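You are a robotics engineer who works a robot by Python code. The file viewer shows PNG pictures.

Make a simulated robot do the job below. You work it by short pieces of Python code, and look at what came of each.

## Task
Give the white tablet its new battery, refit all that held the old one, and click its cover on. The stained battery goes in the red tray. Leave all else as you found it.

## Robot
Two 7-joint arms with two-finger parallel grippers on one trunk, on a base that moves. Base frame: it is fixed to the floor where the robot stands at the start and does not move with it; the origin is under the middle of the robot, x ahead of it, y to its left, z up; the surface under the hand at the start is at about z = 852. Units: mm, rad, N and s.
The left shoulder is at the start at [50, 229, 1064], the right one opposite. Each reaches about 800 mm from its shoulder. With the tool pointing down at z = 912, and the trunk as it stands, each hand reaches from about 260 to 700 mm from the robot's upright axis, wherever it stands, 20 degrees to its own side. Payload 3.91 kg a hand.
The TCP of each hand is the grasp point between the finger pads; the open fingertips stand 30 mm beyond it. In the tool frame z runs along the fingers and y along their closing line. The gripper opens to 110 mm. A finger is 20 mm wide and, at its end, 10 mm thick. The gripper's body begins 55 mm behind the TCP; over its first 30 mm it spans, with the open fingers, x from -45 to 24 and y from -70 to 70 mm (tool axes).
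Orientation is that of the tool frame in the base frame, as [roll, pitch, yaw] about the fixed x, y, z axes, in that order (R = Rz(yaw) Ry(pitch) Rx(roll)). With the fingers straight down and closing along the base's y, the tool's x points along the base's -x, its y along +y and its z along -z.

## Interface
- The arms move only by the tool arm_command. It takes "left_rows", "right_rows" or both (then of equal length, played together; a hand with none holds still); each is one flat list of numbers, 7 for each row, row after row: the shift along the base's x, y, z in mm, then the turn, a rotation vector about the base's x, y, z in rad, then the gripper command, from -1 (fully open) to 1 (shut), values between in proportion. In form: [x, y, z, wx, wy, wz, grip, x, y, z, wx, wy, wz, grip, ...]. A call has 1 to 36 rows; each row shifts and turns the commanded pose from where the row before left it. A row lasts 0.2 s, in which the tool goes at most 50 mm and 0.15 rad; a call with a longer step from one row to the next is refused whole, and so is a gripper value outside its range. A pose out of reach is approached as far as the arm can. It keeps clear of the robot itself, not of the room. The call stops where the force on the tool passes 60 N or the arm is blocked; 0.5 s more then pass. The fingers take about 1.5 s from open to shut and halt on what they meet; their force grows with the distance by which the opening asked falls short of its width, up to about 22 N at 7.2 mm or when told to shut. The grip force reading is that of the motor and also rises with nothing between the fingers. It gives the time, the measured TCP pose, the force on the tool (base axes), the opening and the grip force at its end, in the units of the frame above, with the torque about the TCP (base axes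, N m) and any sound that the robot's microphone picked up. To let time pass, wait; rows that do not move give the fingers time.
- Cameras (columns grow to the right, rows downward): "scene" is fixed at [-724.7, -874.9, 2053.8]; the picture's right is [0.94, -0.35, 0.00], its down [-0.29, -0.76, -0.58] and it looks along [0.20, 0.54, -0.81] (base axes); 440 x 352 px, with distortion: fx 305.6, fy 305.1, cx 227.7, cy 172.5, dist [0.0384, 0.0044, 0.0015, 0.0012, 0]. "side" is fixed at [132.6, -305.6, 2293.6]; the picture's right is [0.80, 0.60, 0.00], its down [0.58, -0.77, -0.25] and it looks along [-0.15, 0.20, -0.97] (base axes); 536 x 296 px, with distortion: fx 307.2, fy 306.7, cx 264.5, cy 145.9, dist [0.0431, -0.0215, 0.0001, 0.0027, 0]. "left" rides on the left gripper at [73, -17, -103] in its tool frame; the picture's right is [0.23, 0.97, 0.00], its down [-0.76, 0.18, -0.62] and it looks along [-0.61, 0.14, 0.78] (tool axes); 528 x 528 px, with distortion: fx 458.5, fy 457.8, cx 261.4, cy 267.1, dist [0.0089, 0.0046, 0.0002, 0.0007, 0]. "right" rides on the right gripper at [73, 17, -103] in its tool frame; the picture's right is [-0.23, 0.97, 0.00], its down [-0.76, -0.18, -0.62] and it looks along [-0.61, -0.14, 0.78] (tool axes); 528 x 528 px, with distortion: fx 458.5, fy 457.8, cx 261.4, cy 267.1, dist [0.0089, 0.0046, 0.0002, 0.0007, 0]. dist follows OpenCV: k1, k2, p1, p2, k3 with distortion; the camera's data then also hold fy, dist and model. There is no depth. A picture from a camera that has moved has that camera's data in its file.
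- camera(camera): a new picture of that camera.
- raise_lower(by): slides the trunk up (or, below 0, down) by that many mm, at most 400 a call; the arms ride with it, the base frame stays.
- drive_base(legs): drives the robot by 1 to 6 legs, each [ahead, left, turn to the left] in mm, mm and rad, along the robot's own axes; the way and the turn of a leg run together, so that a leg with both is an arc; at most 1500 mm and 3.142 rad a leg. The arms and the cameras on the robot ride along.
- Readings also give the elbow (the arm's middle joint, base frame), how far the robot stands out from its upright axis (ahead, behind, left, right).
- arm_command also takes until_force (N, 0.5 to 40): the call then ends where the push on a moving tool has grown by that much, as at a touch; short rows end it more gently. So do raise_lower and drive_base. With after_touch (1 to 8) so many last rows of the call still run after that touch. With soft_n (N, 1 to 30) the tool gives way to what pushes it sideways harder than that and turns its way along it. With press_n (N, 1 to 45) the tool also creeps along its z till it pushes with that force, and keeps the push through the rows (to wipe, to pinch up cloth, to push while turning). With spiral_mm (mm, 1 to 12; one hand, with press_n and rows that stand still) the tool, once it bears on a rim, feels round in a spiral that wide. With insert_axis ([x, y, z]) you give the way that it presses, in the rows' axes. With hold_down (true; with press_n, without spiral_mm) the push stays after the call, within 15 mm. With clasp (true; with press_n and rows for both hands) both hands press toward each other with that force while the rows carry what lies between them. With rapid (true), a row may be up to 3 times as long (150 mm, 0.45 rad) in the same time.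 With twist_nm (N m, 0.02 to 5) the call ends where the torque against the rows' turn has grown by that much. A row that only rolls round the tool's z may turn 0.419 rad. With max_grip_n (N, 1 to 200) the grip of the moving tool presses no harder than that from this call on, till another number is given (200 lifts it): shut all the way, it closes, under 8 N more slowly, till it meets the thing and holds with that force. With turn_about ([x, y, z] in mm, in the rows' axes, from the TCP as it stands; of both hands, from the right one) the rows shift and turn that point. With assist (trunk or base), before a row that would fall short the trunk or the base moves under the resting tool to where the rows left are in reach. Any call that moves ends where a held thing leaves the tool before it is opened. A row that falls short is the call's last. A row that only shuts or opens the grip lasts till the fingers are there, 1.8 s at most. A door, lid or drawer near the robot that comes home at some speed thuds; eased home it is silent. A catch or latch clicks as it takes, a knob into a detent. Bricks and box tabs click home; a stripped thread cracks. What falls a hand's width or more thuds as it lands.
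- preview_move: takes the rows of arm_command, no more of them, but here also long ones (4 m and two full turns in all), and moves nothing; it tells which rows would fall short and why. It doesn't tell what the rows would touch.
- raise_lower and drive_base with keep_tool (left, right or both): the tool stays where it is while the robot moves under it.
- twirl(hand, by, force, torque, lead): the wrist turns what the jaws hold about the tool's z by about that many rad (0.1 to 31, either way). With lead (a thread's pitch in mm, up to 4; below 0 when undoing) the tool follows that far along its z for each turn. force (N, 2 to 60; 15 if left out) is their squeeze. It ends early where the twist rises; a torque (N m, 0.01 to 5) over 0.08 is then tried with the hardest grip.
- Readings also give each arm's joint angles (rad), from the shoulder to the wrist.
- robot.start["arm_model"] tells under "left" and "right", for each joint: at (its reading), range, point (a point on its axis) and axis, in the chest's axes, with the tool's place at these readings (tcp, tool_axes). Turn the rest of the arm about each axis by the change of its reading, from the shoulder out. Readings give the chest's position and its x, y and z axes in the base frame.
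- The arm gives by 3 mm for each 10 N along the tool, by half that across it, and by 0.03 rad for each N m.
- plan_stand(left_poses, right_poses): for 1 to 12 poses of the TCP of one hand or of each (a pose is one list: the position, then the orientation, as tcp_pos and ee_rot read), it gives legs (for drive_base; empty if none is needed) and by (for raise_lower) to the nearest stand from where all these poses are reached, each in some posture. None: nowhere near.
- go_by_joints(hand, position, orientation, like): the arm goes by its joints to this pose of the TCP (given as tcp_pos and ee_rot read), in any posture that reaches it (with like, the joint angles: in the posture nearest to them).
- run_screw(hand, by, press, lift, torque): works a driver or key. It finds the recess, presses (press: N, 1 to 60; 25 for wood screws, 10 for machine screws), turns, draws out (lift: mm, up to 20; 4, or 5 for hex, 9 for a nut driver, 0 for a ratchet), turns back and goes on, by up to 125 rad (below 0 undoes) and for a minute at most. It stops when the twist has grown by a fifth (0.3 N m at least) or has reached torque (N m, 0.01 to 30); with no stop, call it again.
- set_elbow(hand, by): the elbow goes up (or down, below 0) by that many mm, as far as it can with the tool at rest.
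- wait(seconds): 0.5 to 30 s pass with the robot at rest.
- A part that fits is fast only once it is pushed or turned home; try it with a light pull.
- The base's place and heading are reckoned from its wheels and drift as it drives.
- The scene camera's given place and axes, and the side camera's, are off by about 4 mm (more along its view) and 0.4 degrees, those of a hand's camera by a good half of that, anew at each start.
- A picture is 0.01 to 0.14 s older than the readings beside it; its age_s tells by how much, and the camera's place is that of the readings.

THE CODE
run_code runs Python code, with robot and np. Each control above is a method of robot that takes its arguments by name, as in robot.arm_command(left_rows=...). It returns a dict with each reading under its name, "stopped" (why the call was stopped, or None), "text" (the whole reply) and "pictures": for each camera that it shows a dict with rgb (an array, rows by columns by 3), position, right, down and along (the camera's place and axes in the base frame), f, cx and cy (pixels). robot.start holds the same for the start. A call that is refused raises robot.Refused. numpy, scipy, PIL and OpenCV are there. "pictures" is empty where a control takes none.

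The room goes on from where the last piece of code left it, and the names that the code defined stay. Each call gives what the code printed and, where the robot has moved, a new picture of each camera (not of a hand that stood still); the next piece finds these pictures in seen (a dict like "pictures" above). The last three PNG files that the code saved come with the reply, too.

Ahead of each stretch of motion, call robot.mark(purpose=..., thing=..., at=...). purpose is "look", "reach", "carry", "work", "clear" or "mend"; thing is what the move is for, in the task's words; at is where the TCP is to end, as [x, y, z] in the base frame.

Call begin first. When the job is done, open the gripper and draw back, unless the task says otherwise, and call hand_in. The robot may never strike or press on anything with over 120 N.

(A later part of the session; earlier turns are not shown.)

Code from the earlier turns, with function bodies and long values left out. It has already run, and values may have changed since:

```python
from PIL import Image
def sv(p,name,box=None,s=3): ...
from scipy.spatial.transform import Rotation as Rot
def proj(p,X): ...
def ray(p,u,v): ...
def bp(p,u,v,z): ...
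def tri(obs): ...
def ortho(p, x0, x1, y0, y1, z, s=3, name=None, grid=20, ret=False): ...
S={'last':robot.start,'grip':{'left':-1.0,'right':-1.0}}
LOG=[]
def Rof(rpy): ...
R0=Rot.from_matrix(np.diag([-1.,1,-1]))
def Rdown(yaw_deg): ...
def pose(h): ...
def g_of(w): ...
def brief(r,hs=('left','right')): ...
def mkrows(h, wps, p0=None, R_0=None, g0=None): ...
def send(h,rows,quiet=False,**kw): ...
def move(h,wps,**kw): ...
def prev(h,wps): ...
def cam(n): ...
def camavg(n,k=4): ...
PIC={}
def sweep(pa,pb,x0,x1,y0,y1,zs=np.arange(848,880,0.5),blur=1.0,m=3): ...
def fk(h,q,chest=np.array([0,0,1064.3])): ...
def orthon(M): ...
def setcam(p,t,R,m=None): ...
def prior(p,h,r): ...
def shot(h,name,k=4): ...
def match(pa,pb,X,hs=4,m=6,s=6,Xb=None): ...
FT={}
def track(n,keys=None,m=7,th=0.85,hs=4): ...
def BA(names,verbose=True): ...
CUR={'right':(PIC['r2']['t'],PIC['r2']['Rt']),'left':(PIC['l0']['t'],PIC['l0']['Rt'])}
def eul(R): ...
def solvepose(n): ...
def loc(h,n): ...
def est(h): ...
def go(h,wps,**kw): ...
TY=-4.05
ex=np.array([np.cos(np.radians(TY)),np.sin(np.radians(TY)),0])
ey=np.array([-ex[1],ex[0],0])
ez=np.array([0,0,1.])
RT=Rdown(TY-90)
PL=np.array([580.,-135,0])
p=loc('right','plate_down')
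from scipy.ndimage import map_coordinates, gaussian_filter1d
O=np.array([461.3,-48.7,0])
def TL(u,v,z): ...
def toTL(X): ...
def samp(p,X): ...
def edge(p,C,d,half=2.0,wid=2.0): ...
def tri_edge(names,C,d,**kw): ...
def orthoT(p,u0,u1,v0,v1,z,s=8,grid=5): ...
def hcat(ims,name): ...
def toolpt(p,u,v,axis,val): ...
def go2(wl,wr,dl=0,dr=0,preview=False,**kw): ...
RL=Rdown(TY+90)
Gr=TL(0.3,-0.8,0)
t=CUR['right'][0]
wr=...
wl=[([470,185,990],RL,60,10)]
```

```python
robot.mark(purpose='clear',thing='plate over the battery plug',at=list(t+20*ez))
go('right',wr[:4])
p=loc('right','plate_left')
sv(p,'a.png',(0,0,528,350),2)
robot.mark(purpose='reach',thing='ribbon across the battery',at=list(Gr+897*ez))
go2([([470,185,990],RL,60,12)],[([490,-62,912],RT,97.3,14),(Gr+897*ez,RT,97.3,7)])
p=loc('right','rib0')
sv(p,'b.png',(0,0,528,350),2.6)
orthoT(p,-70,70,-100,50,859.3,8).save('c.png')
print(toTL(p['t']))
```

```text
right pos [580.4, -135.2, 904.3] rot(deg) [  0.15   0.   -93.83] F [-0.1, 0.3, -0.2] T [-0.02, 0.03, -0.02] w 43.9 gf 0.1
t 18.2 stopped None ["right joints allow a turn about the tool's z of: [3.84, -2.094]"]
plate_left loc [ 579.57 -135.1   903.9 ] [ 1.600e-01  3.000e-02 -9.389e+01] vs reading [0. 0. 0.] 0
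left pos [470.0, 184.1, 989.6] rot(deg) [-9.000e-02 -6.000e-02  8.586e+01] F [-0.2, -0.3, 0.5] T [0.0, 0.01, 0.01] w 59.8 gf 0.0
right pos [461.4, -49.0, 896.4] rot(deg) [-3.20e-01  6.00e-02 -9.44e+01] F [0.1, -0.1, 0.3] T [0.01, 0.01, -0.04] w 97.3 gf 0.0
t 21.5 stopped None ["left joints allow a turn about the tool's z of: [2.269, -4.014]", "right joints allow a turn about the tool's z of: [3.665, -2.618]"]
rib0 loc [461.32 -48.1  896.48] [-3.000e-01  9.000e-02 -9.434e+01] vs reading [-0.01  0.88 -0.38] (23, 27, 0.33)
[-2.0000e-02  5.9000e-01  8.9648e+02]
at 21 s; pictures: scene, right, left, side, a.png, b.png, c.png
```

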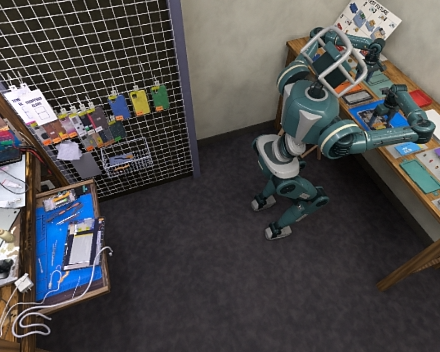

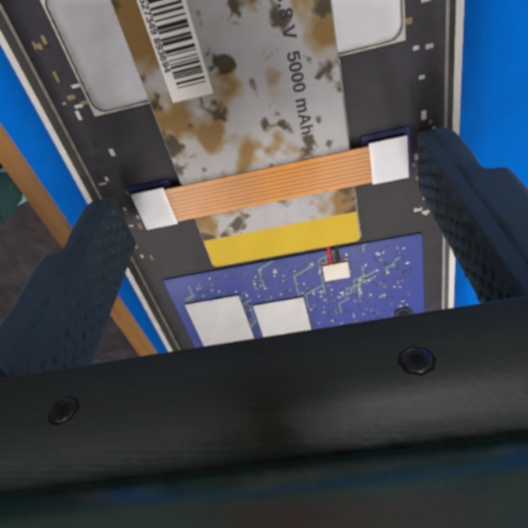

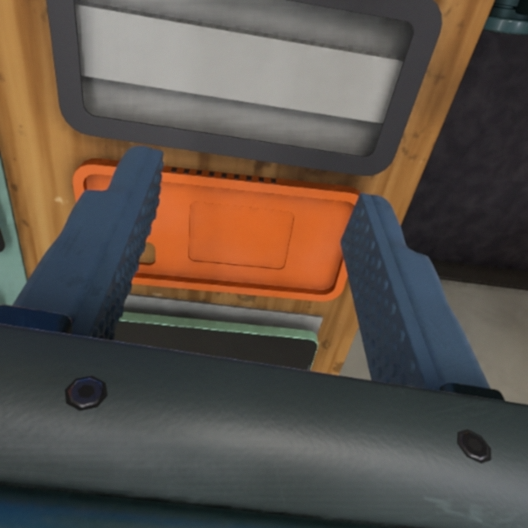

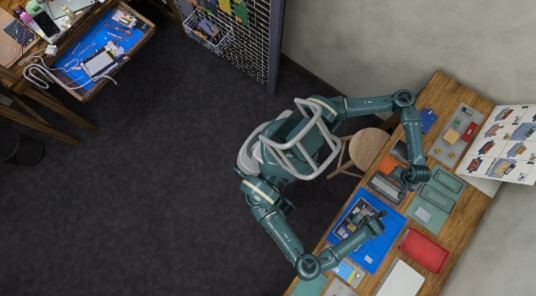

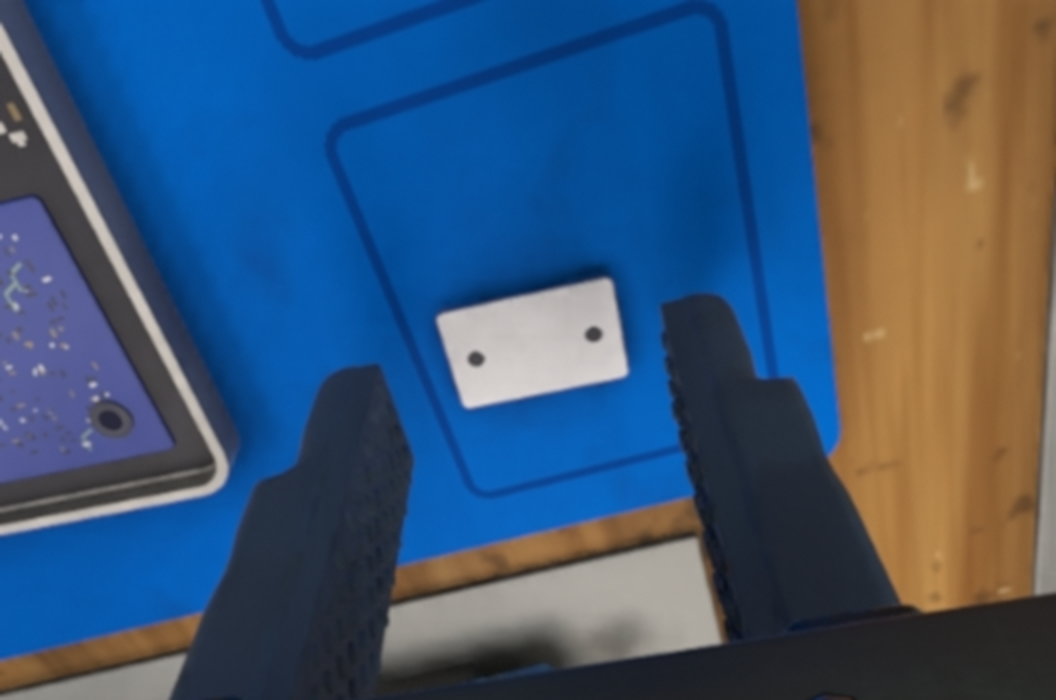

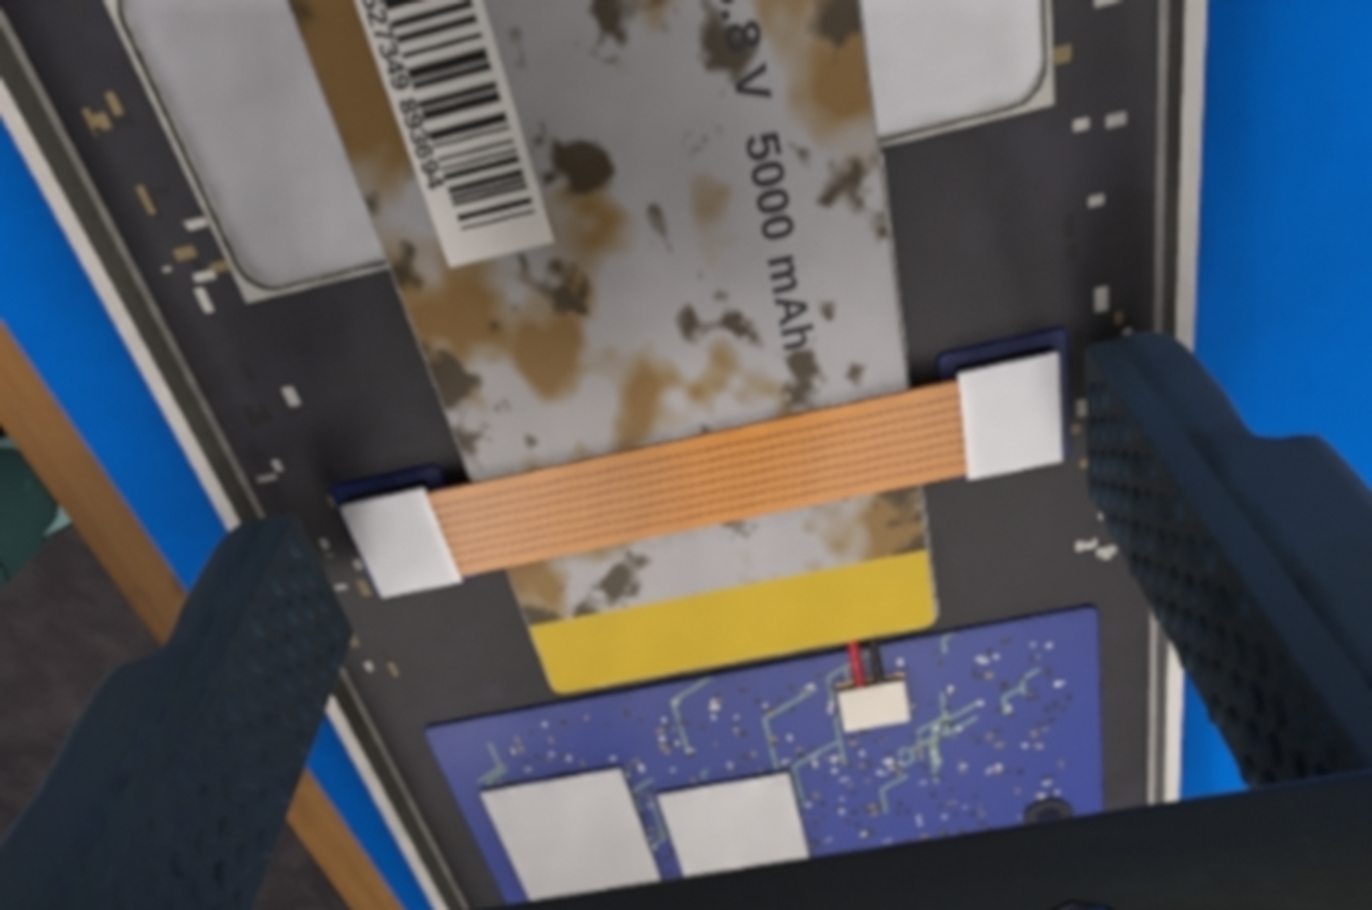

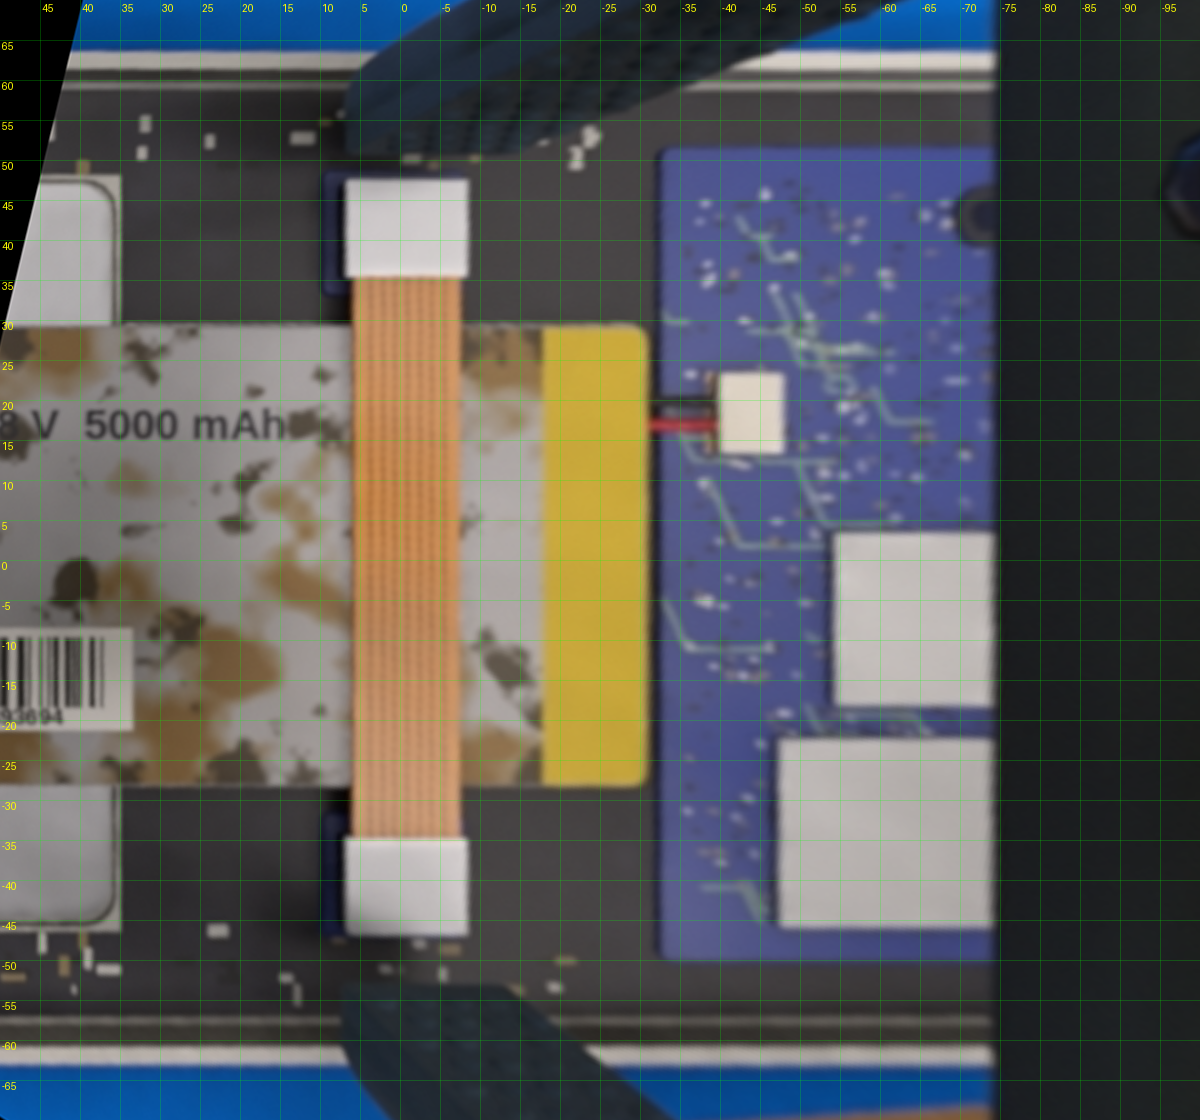

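```python
Gr=TL(0.55,-0.5,0)
robot.mark(purpose='reach',thing='ribbon across the battery',at=list(Gr+889.2*ez))
go('right',[(Gr+895*ez,RT,None,1),(Gr+889.2*ez,RT,None,1.2)],until_force=3)
p=loc('right','rib1');print(toTL(p['t']))
orthoT(p,-70,70,-50,50,858,8).save('c.png')
```

```text
right pos [461.9, -52.3, 889.5] rot(deg) [ 9.000e-02 -6.000e-02 -9.388e+01] F [-0.3, 0.0, 0.1] T [0.02, -0.02, -0.01] w 97.3 gf 0.0
t 23.1 stopped None ["right joints allow a turn about the tool's z of: [3.316, -2.618]"]
rib1 loc [462.09 -49.65 889.81] [ 8.000e-02 -5.000e-02 -9.387e+01] vs reading [0.23 2.02 0.4 ] (23, 26, 0.36)
[ 8.6000e-01 -8.9000e-01  8.8981e+02]
at 23 s; pictures: scene, right, side, c.png
```

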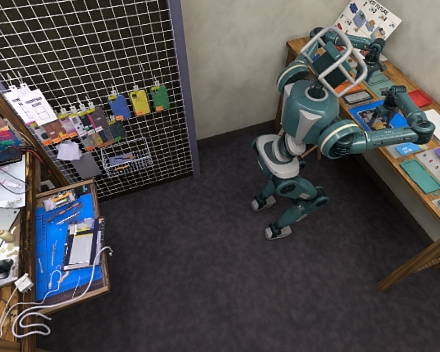

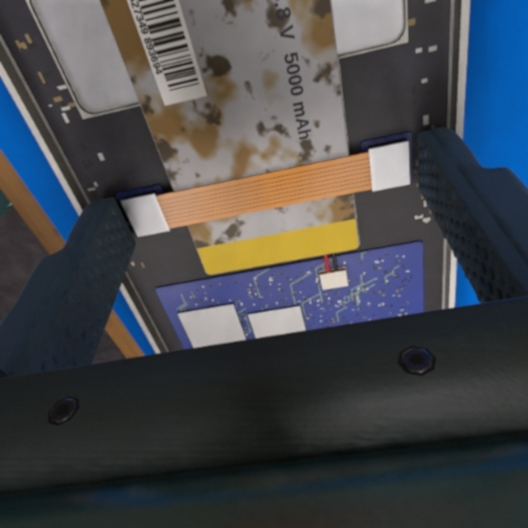

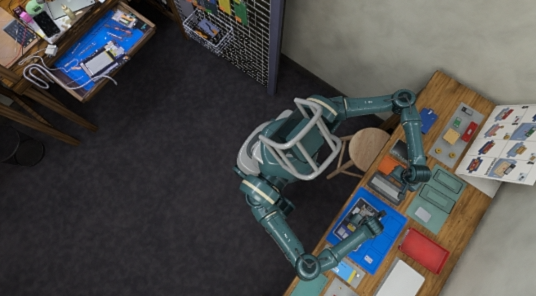

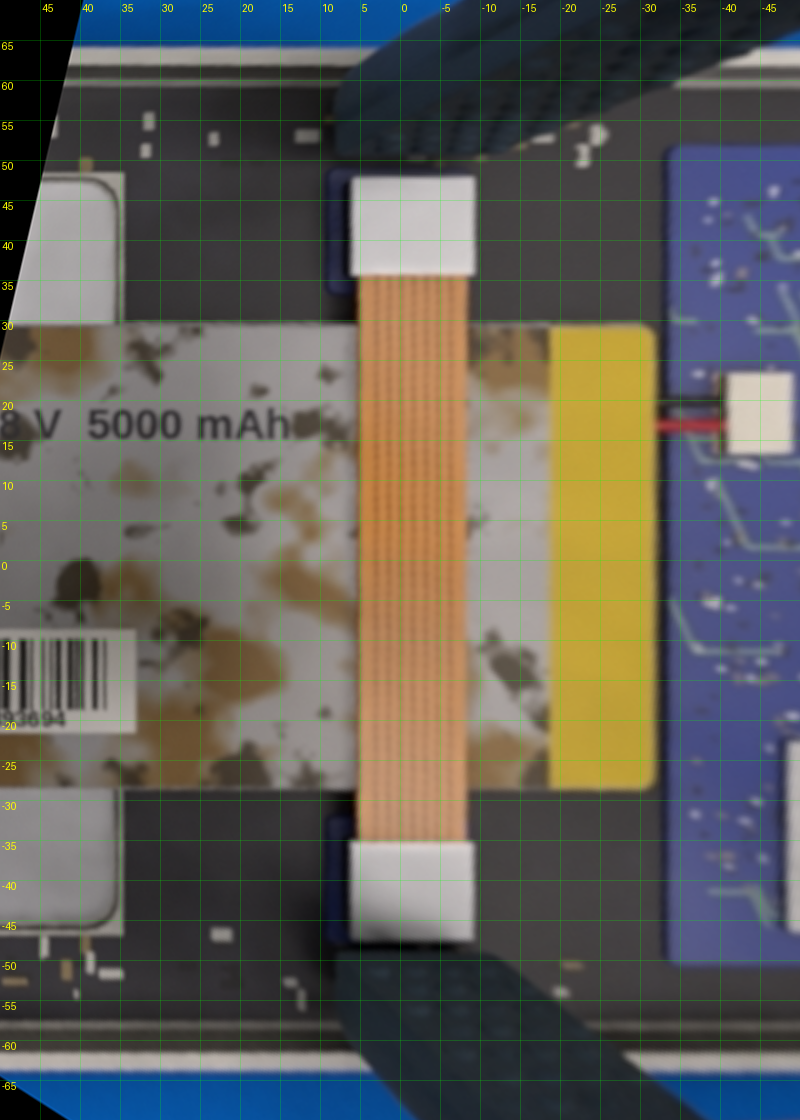

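```python
robot.mark(purpose='reach',thing='ribbon across the battery',at=list(Gr+889.2*ez))
g=S['grip']['right']
send('right',[[-0.4,0,-0.7,0,0,0,g],[0,0,0,0,0,0,g_of(90)],[0,0,0,0,0,0,g_of(90)],[0,0,0,0,0,0,g_of(90)]])
p=loc('right','rib_grip');print(toTL(p['t']))
orthoT(p,-70,70,-50,50,859.3,8).save('c.png')
```

```text
right pos [461.8, -52.2, 889.5] rot(deg) [ 9.000e-02  6.000e-02 -9.388e+01] F [0.1, 0.3, -0.2] T [0.0, -0.01, 0.0] w 93.4 gf 10.9
t 24.2 stopped None ["right joints allow a turn about the tool's z of: [3.316, -2.618]"]
rib_grip loc [461.58 -50.24 889.22] [ 9.000e-02  0.000e+00 -9.392e+01] vs reading [-0.25  1.23 -0.16] (20, 25, 0.33)
[ 3.9000e-01 -1.5200e+00  8.8922e+02]
at 24 s; pictures: scene, right, side, c.png
```

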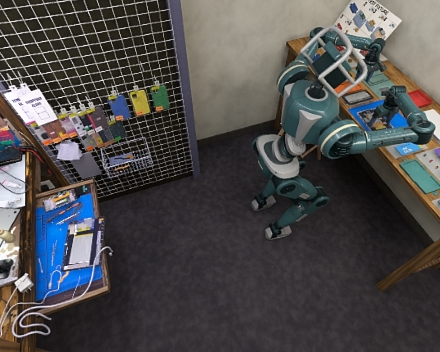

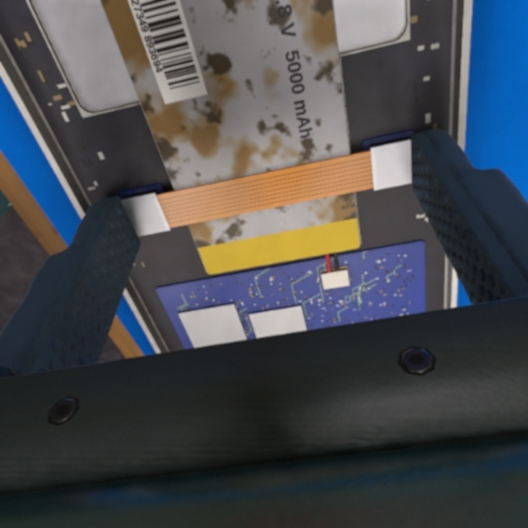

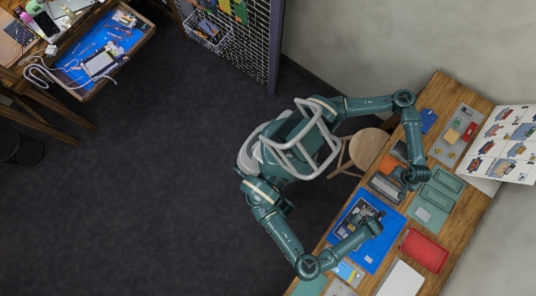

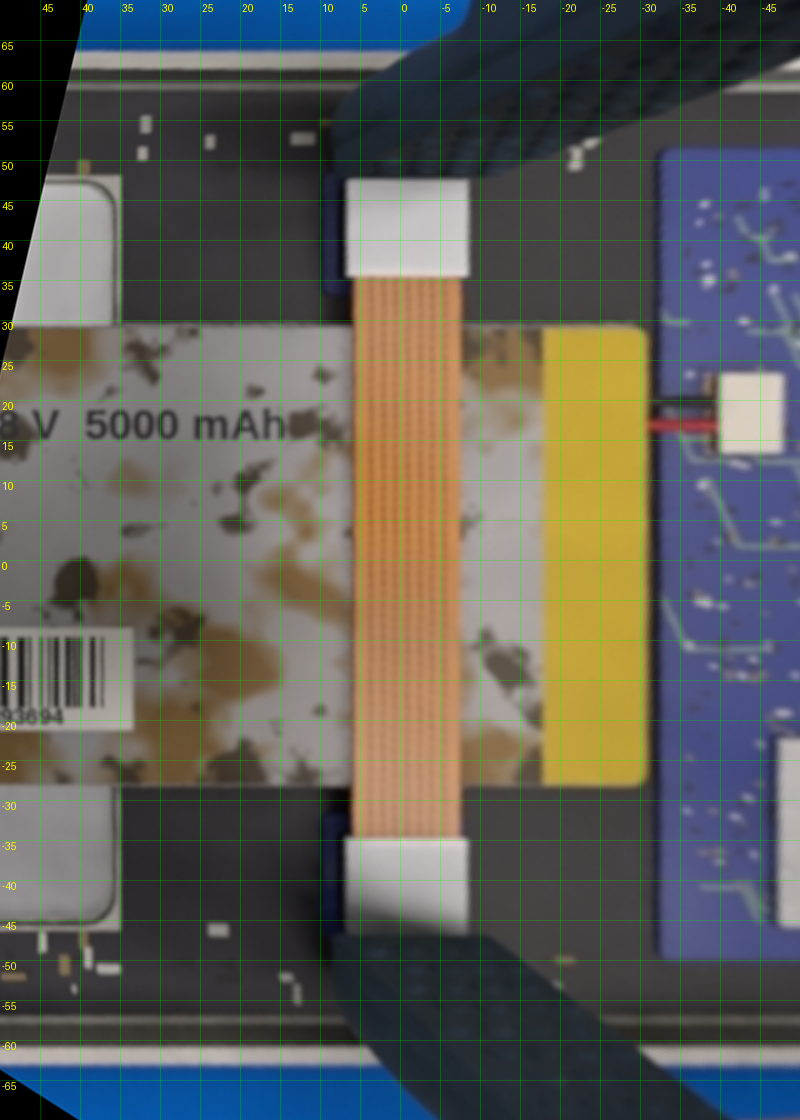

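```python
for k in ['pn1','pn2','pn3','pn4','pf1','pf3','pf4']: FT[k]['off']=True
robot.mark(purpose='work',thing='ribbon across the battery',at=list(CUR['right'][0]+8*ez))
g=S['grip']['right']
send('right',[[0,0,1,0,0,0,g]]*4+[[0,0,2,0,0,0,g]]*2,until_force=12)
p=loc('right','rib_up');print(toTL(p['t']))
sv(p,'b.png',(0,0,528,350),2.6)
```

```text
right pos [460.1, -51.9, 892.7] rot(deg) [ 9.000e-02  6.000e-02 -9.388e+01] F [0.2, 0.0, -0.4] T [-0.04, -0.03, 0.0] w 88.7 gf 0.1
t 25.4 stopped stopped in row 5 (right hand): the held thing left the tool; the commanded pose is now the measured one ["right joints allow a turn about the tool's z of: [3.316, -2.618]", 'stopped in row 5 (right hand): the held thing left the tool; the commanded pose is now the measured one']
rib_up loc [459.55 -49.71 892.62] [  0.12  -0.   -93.93] vs reading [-0.95  1.34 -0.45] (16, 19, 0.21)
[ -1.67  -1.13 892.62]
at 25 s; pictures: scene, right, side, b.png
```

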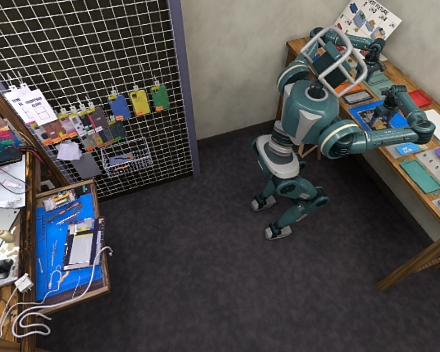

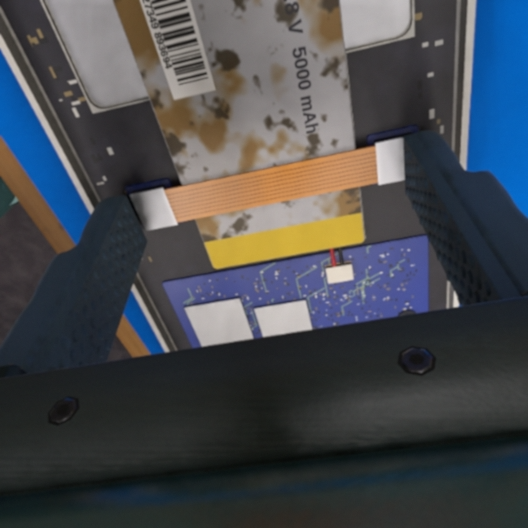

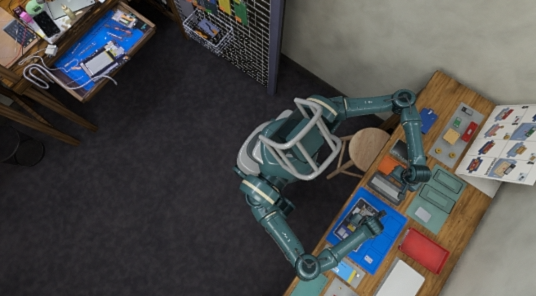

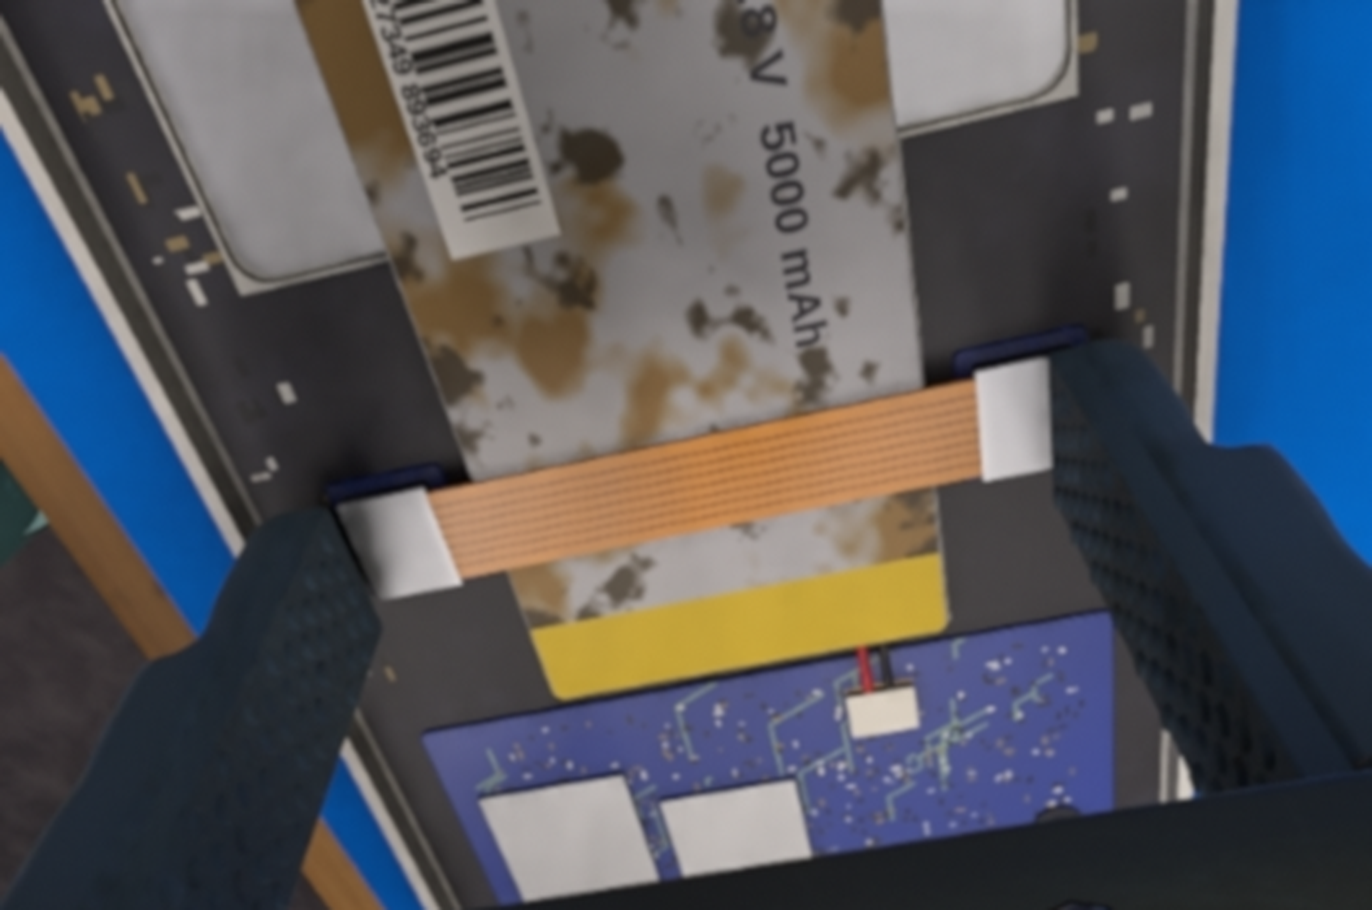

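```python
def toolview(p):
    return setcam(p,np.zeros(3),R0)
ims=[];D=[]
for n in ['r0','r1','rib0','rib1','rib_up','r2','plate_left','r3','r4','plate_down']:
    q=toolview(PIC[n]); w=q['w']
    a=edge(q,np.array([0,-w/2-.7,-30.]),[0,1,0],half=1.5,wid=5)
    b=edge(q,np.array([-6,w/2+.7,-30.]),[0,1,0],half=1.5,wid=2)
    print(n,w,round(-a[1]-w/2,2),round(b[1]-w/2,2))
    ims.append(ortho(q,-20,25,-w/2-8,-w/2+6,-30,10,None,5))
hcat(ims,'a.png')
hcat([ortho(toolview(PIC[n]),-20,25,PIC[n]['w']/2-6,PIC[n]['w']/2+8,-30,10,None,5) for n in ['r0','r1','rib0','rib1','rib_up','r2','plate_left','r3','r4','plate_down']],'b.png')
hcat([Image.fromarray(PIC[n]['rgb'].astype(np.uint8)).crop((90,170,190,260)).resize((700,630),Image.LANCZOS).point(lambda v:255*(v/255)**.6) for n in['rib1','rib_grip']],'c.png')
```

```text
r0 110.1 0.65 0.7
r1 110.1 0.7 0.65
rib0 97.3 0.45 0.4
rib1 97.3 -0.6 0.45
rib_up 88.7 -0.45 0.65
r2 59.7 0.95 0.25
plate_left 43.9 0.85 0.85
r3 41.4 -0.35 0.7
r4 41.6 0.55 0.6
plate_down 31.0 0.55 0.1
at 25 s; pictures: a.png, b.png, c.png
```

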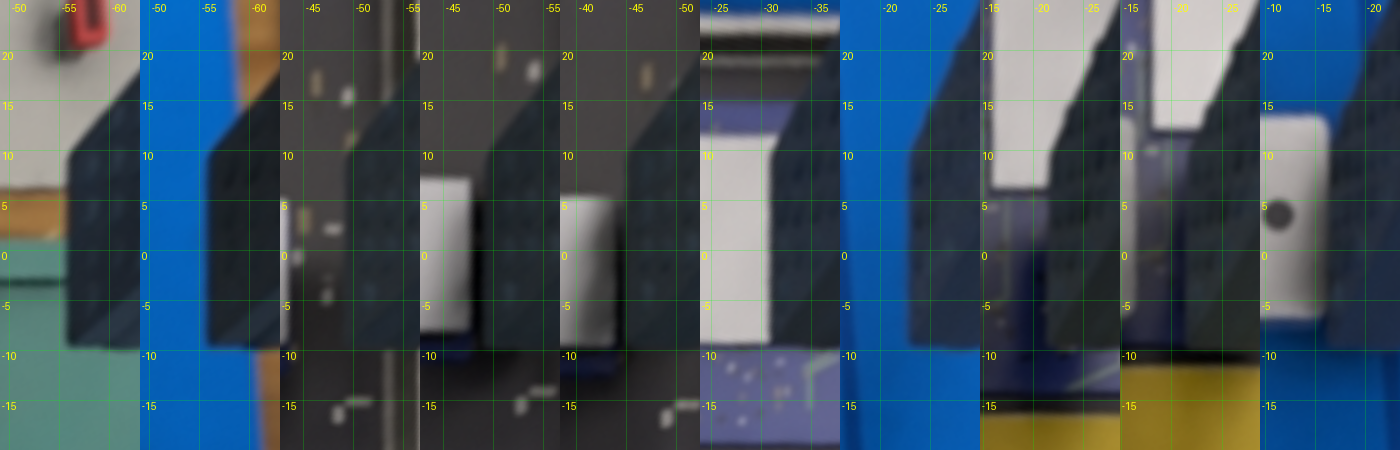

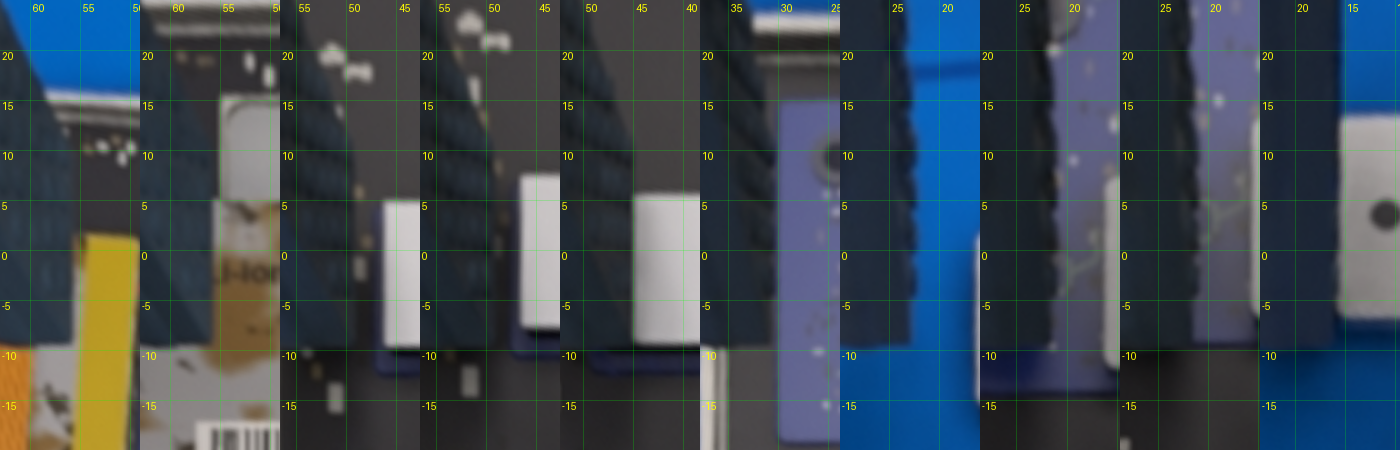

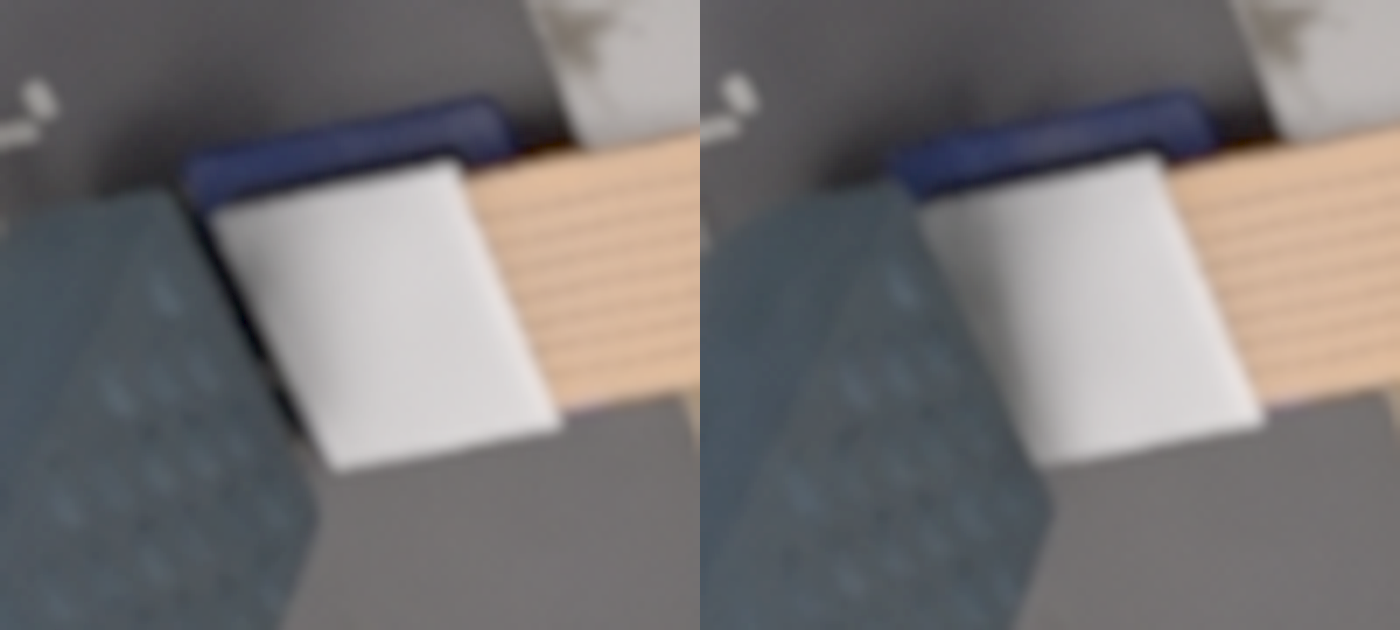

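```python
Gr=TL(0.45,-0.6,0)
robot.mark(purpose='mend',thing='ribbon across the battery',at=list(Gr+887.5*ez))
go('right',[(CUR['right'][0]+0.7*ex,None,97.6,1),(Gr+892.6*ez,None,97.6,0.8),(Gr+884*ez,None,None,0.9)],until_force=2.5)
p=loc('right','rib2');print(toTL(p['t']))
orthoT(p,-70,70,-50,50,858,8).save('c.png')
```

```text
right pos [462.4, -50.1, 887.0] rot(deg) [ 1.500e-01  6.000e-02 -9.388e+01] F [-0.2, -0.1, -0.2] T [0.02, -0.07, -0.01] w 97.6 gf 0.1
t 28.6 stopped stopped in row 12 (right hand): the force on the tool changed by as much as was asked; the commanded pose now lies on the row's line, as far along as the tool got ["right joints allow a turn about the tool's z of: [3.316, -2.618]", "stopped in row 12 (right hand): the force on the tool changed by as much as was asked; the commanded pose now lies on the row's line, as far along as the tool got"]
rib2 loc [461.22 -49.19 887.13] [ 1.800e-01  2.000e-02 -9.392e+01] vs reading [-0.84  0.87 -0.21] (14, 17, 0.34)
[-5.0000e-02 -5.0000e-01  8.8713e+02]
at 29 s; pictures: scene, right, side, c.png
```

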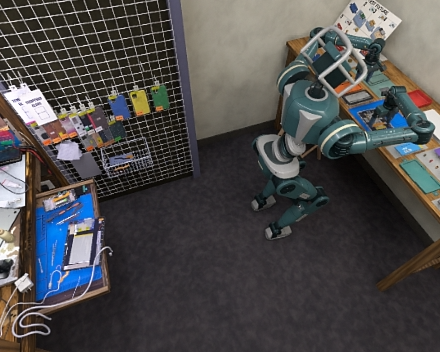

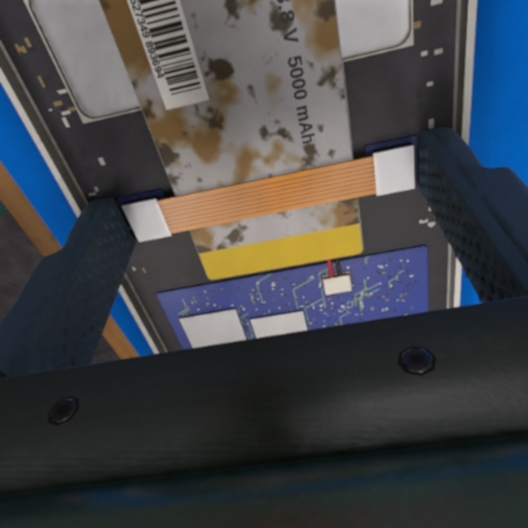

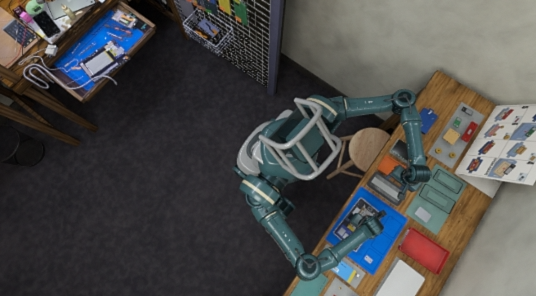

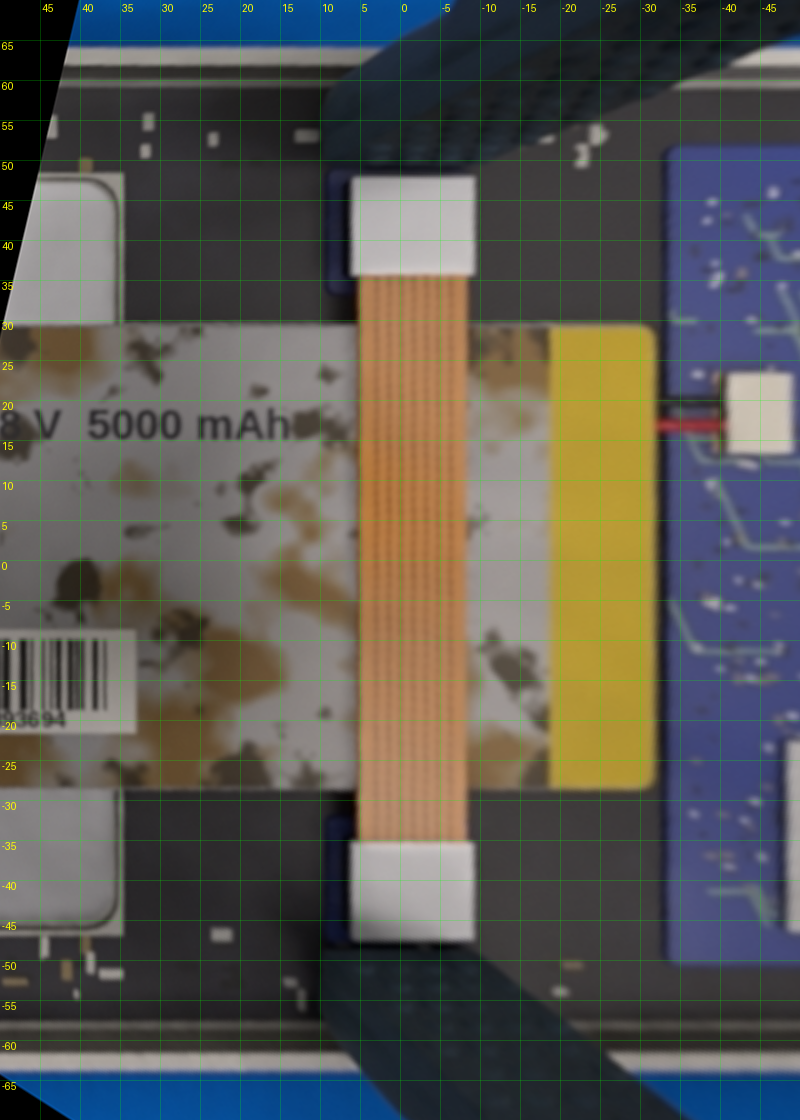

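```python
robot.mark(purpose='mend',thing='ribbon across the battery',at=list(Gr+887.5*ez))
g=S['grip']['right']
send('right',[[0.4,0,0.4,0,0,0,g],[0,0,0,0,0,0,g_of(85)],[0,0,0,0,0,0,g_of(85)],[0,0,0,0,0,0,g_of(85)]])
p=loc('right','rib_grip');print(toTL(p['t']))
orthoT(p,-70,70,-50,50,859.3,8).save('c.png')
```

```text
right pos [464.1, -50.2, 887.5] rot(deg) [ 9.000e-02  6.000e-02 -9.388e+01] F [-0.2, -0.1, 0.0] T [-0.04, 0.02, 0.02] w 92.9 gf 21.7
t 29.7 stopped None ["right joints allow a turn about the tool's z of: [3.316, -2.618]", 'heard: pop']
rib_grip loc [461.62 -50.13 889.3 ] [ 5.000e-02  4.000e-02 -9.385e+01] vs reading [-1.84 -0.37  1.67] (5, 5, 0.22)
[ 4.200e-01 -1.410e+00  8.893e+02]
at 30 s; pictures: scene, right, side, c.png
```

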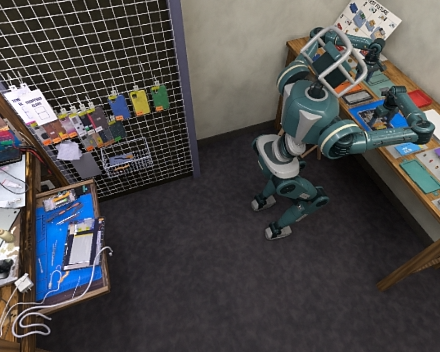

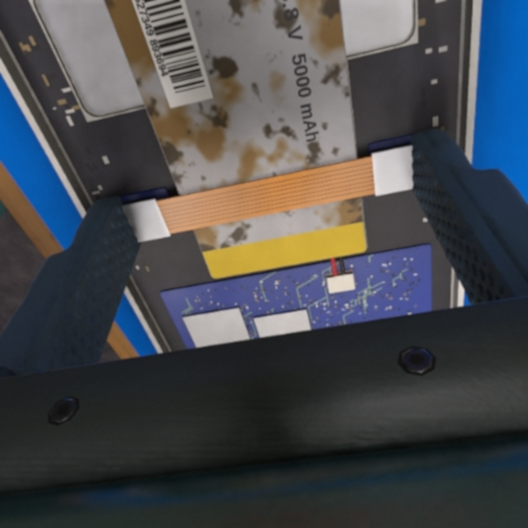

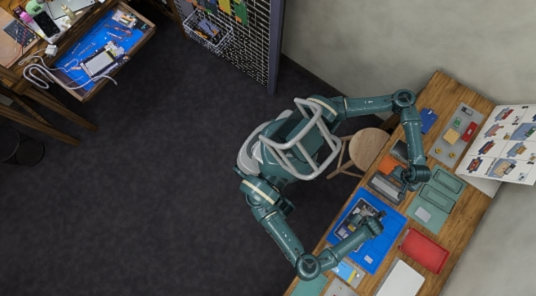

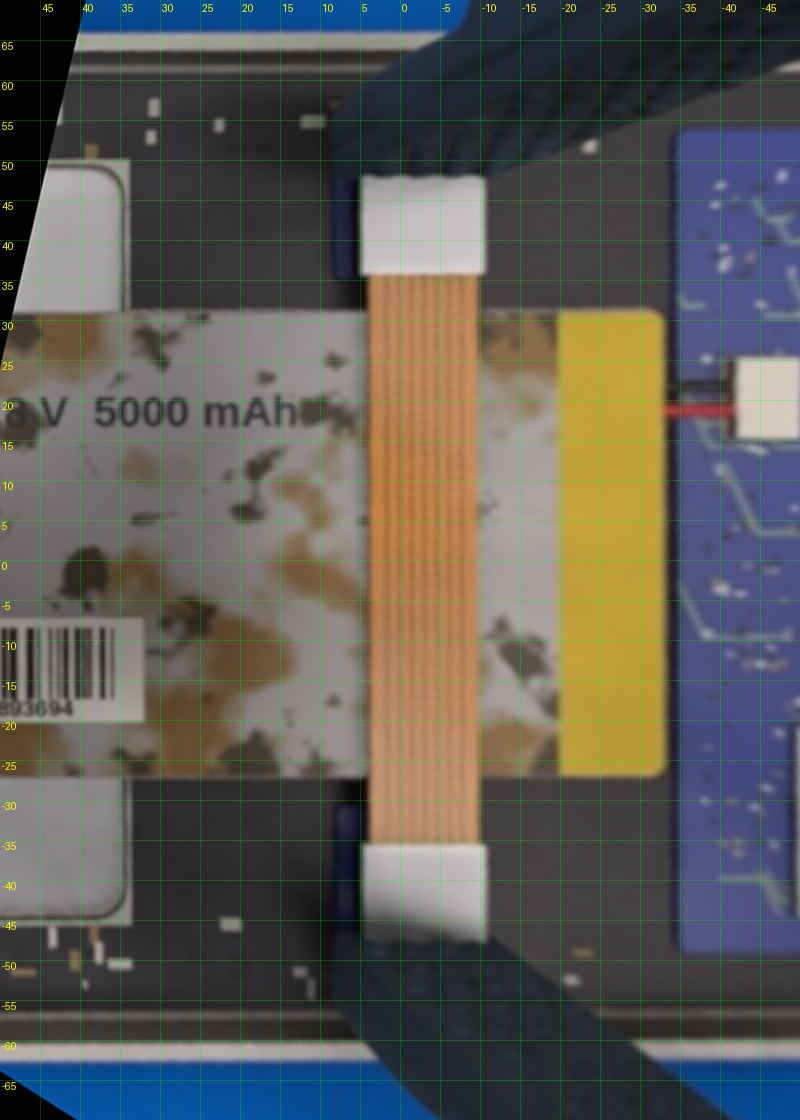

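```python
def shot(h,name,k=4):
    for f in FT.values():
        if f['ref']!=name: f['obs'].pop(name,None)
    p=camavg(h,k); p['tcp'],p['R']=pose(h); PIC[name]=prior(p,h,S['last']); return PIC[name]
def loc(h,n,m=5):
    shot(h,n); track(n,m=m); a=solvepose(n)
    if a: track(n,m=1.5); a=solvepose(n)
    p=PIC[n]; CUR[h]=(p['t'],p['Rt']); print(n,'loc',np.round(p['t'],2),'TL',toTL(p['t']),eul(p['Rt']),'vs reading',np.round(p['t']-p['t0'],2),a); return p
np.set_printoptions(suppress=True)
p=loc('right','rib_grip')
for r in LOG[-6:]: print(r['right_tcp_pos'],np.round(fk('right',r['right_joint angles'])[0],1),r['chest position'],r['robot x, y, heading'])
hcat([Image.fromarray(PIC[n]['rgb'].astype(np.uint8)).crop((0,60,110,300)).resize((440,960),Image.LANCZOS) for n in['rib1','rib2','rib_grip']],'a.png')
hcat([orthoT(PIC[n],-70,70,-35,35,859.3,8) for n in ['rib2','rib_grip']],'c.png')
```

```text
rib_grip loc [459.96 -49.17 887.5 ] TL [ -1.3   -0.57 887.5 ] [  0.08   0.01 -93.93] vs reading [-3.5   0.59 -0.13] (15, 18, 0.37)
[461.4, -49.0, 896.4] [461.4 -49.1 897.1] [0.3, -0.9, 1063.5] [4.4, -3.2, -0.006]
[461.9, -52.3, 889.5] [462.1 -51.7 890.3] [0.3, -0.9, 1063.5] [4.4, -3.2, -0.006]
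[461.8, -52.2, 889.5] [462.2 -51.4 890.3] [0.3, -0.9, 1063.5] [4.4, -3.2, -0.006]
[460.1, -51.9, 892.7] [461.  -50.9 893.7] [0.3, -0.9, 1063.5] [4.4, -3.2, -0.006]
[462.4, -50.1, 887.0] [462.7 -50.2 888.3] [0.3, -0.9, 1063.5] [4.4, -3.2, -0.006]
[464.1, -50.2, 887.5] [463.2 -50.7 888.5] [0.4, -0.9, 1063.5] [4.4, -3.2, -0.006]
at 30 s; pictures: a.png, c.png
```

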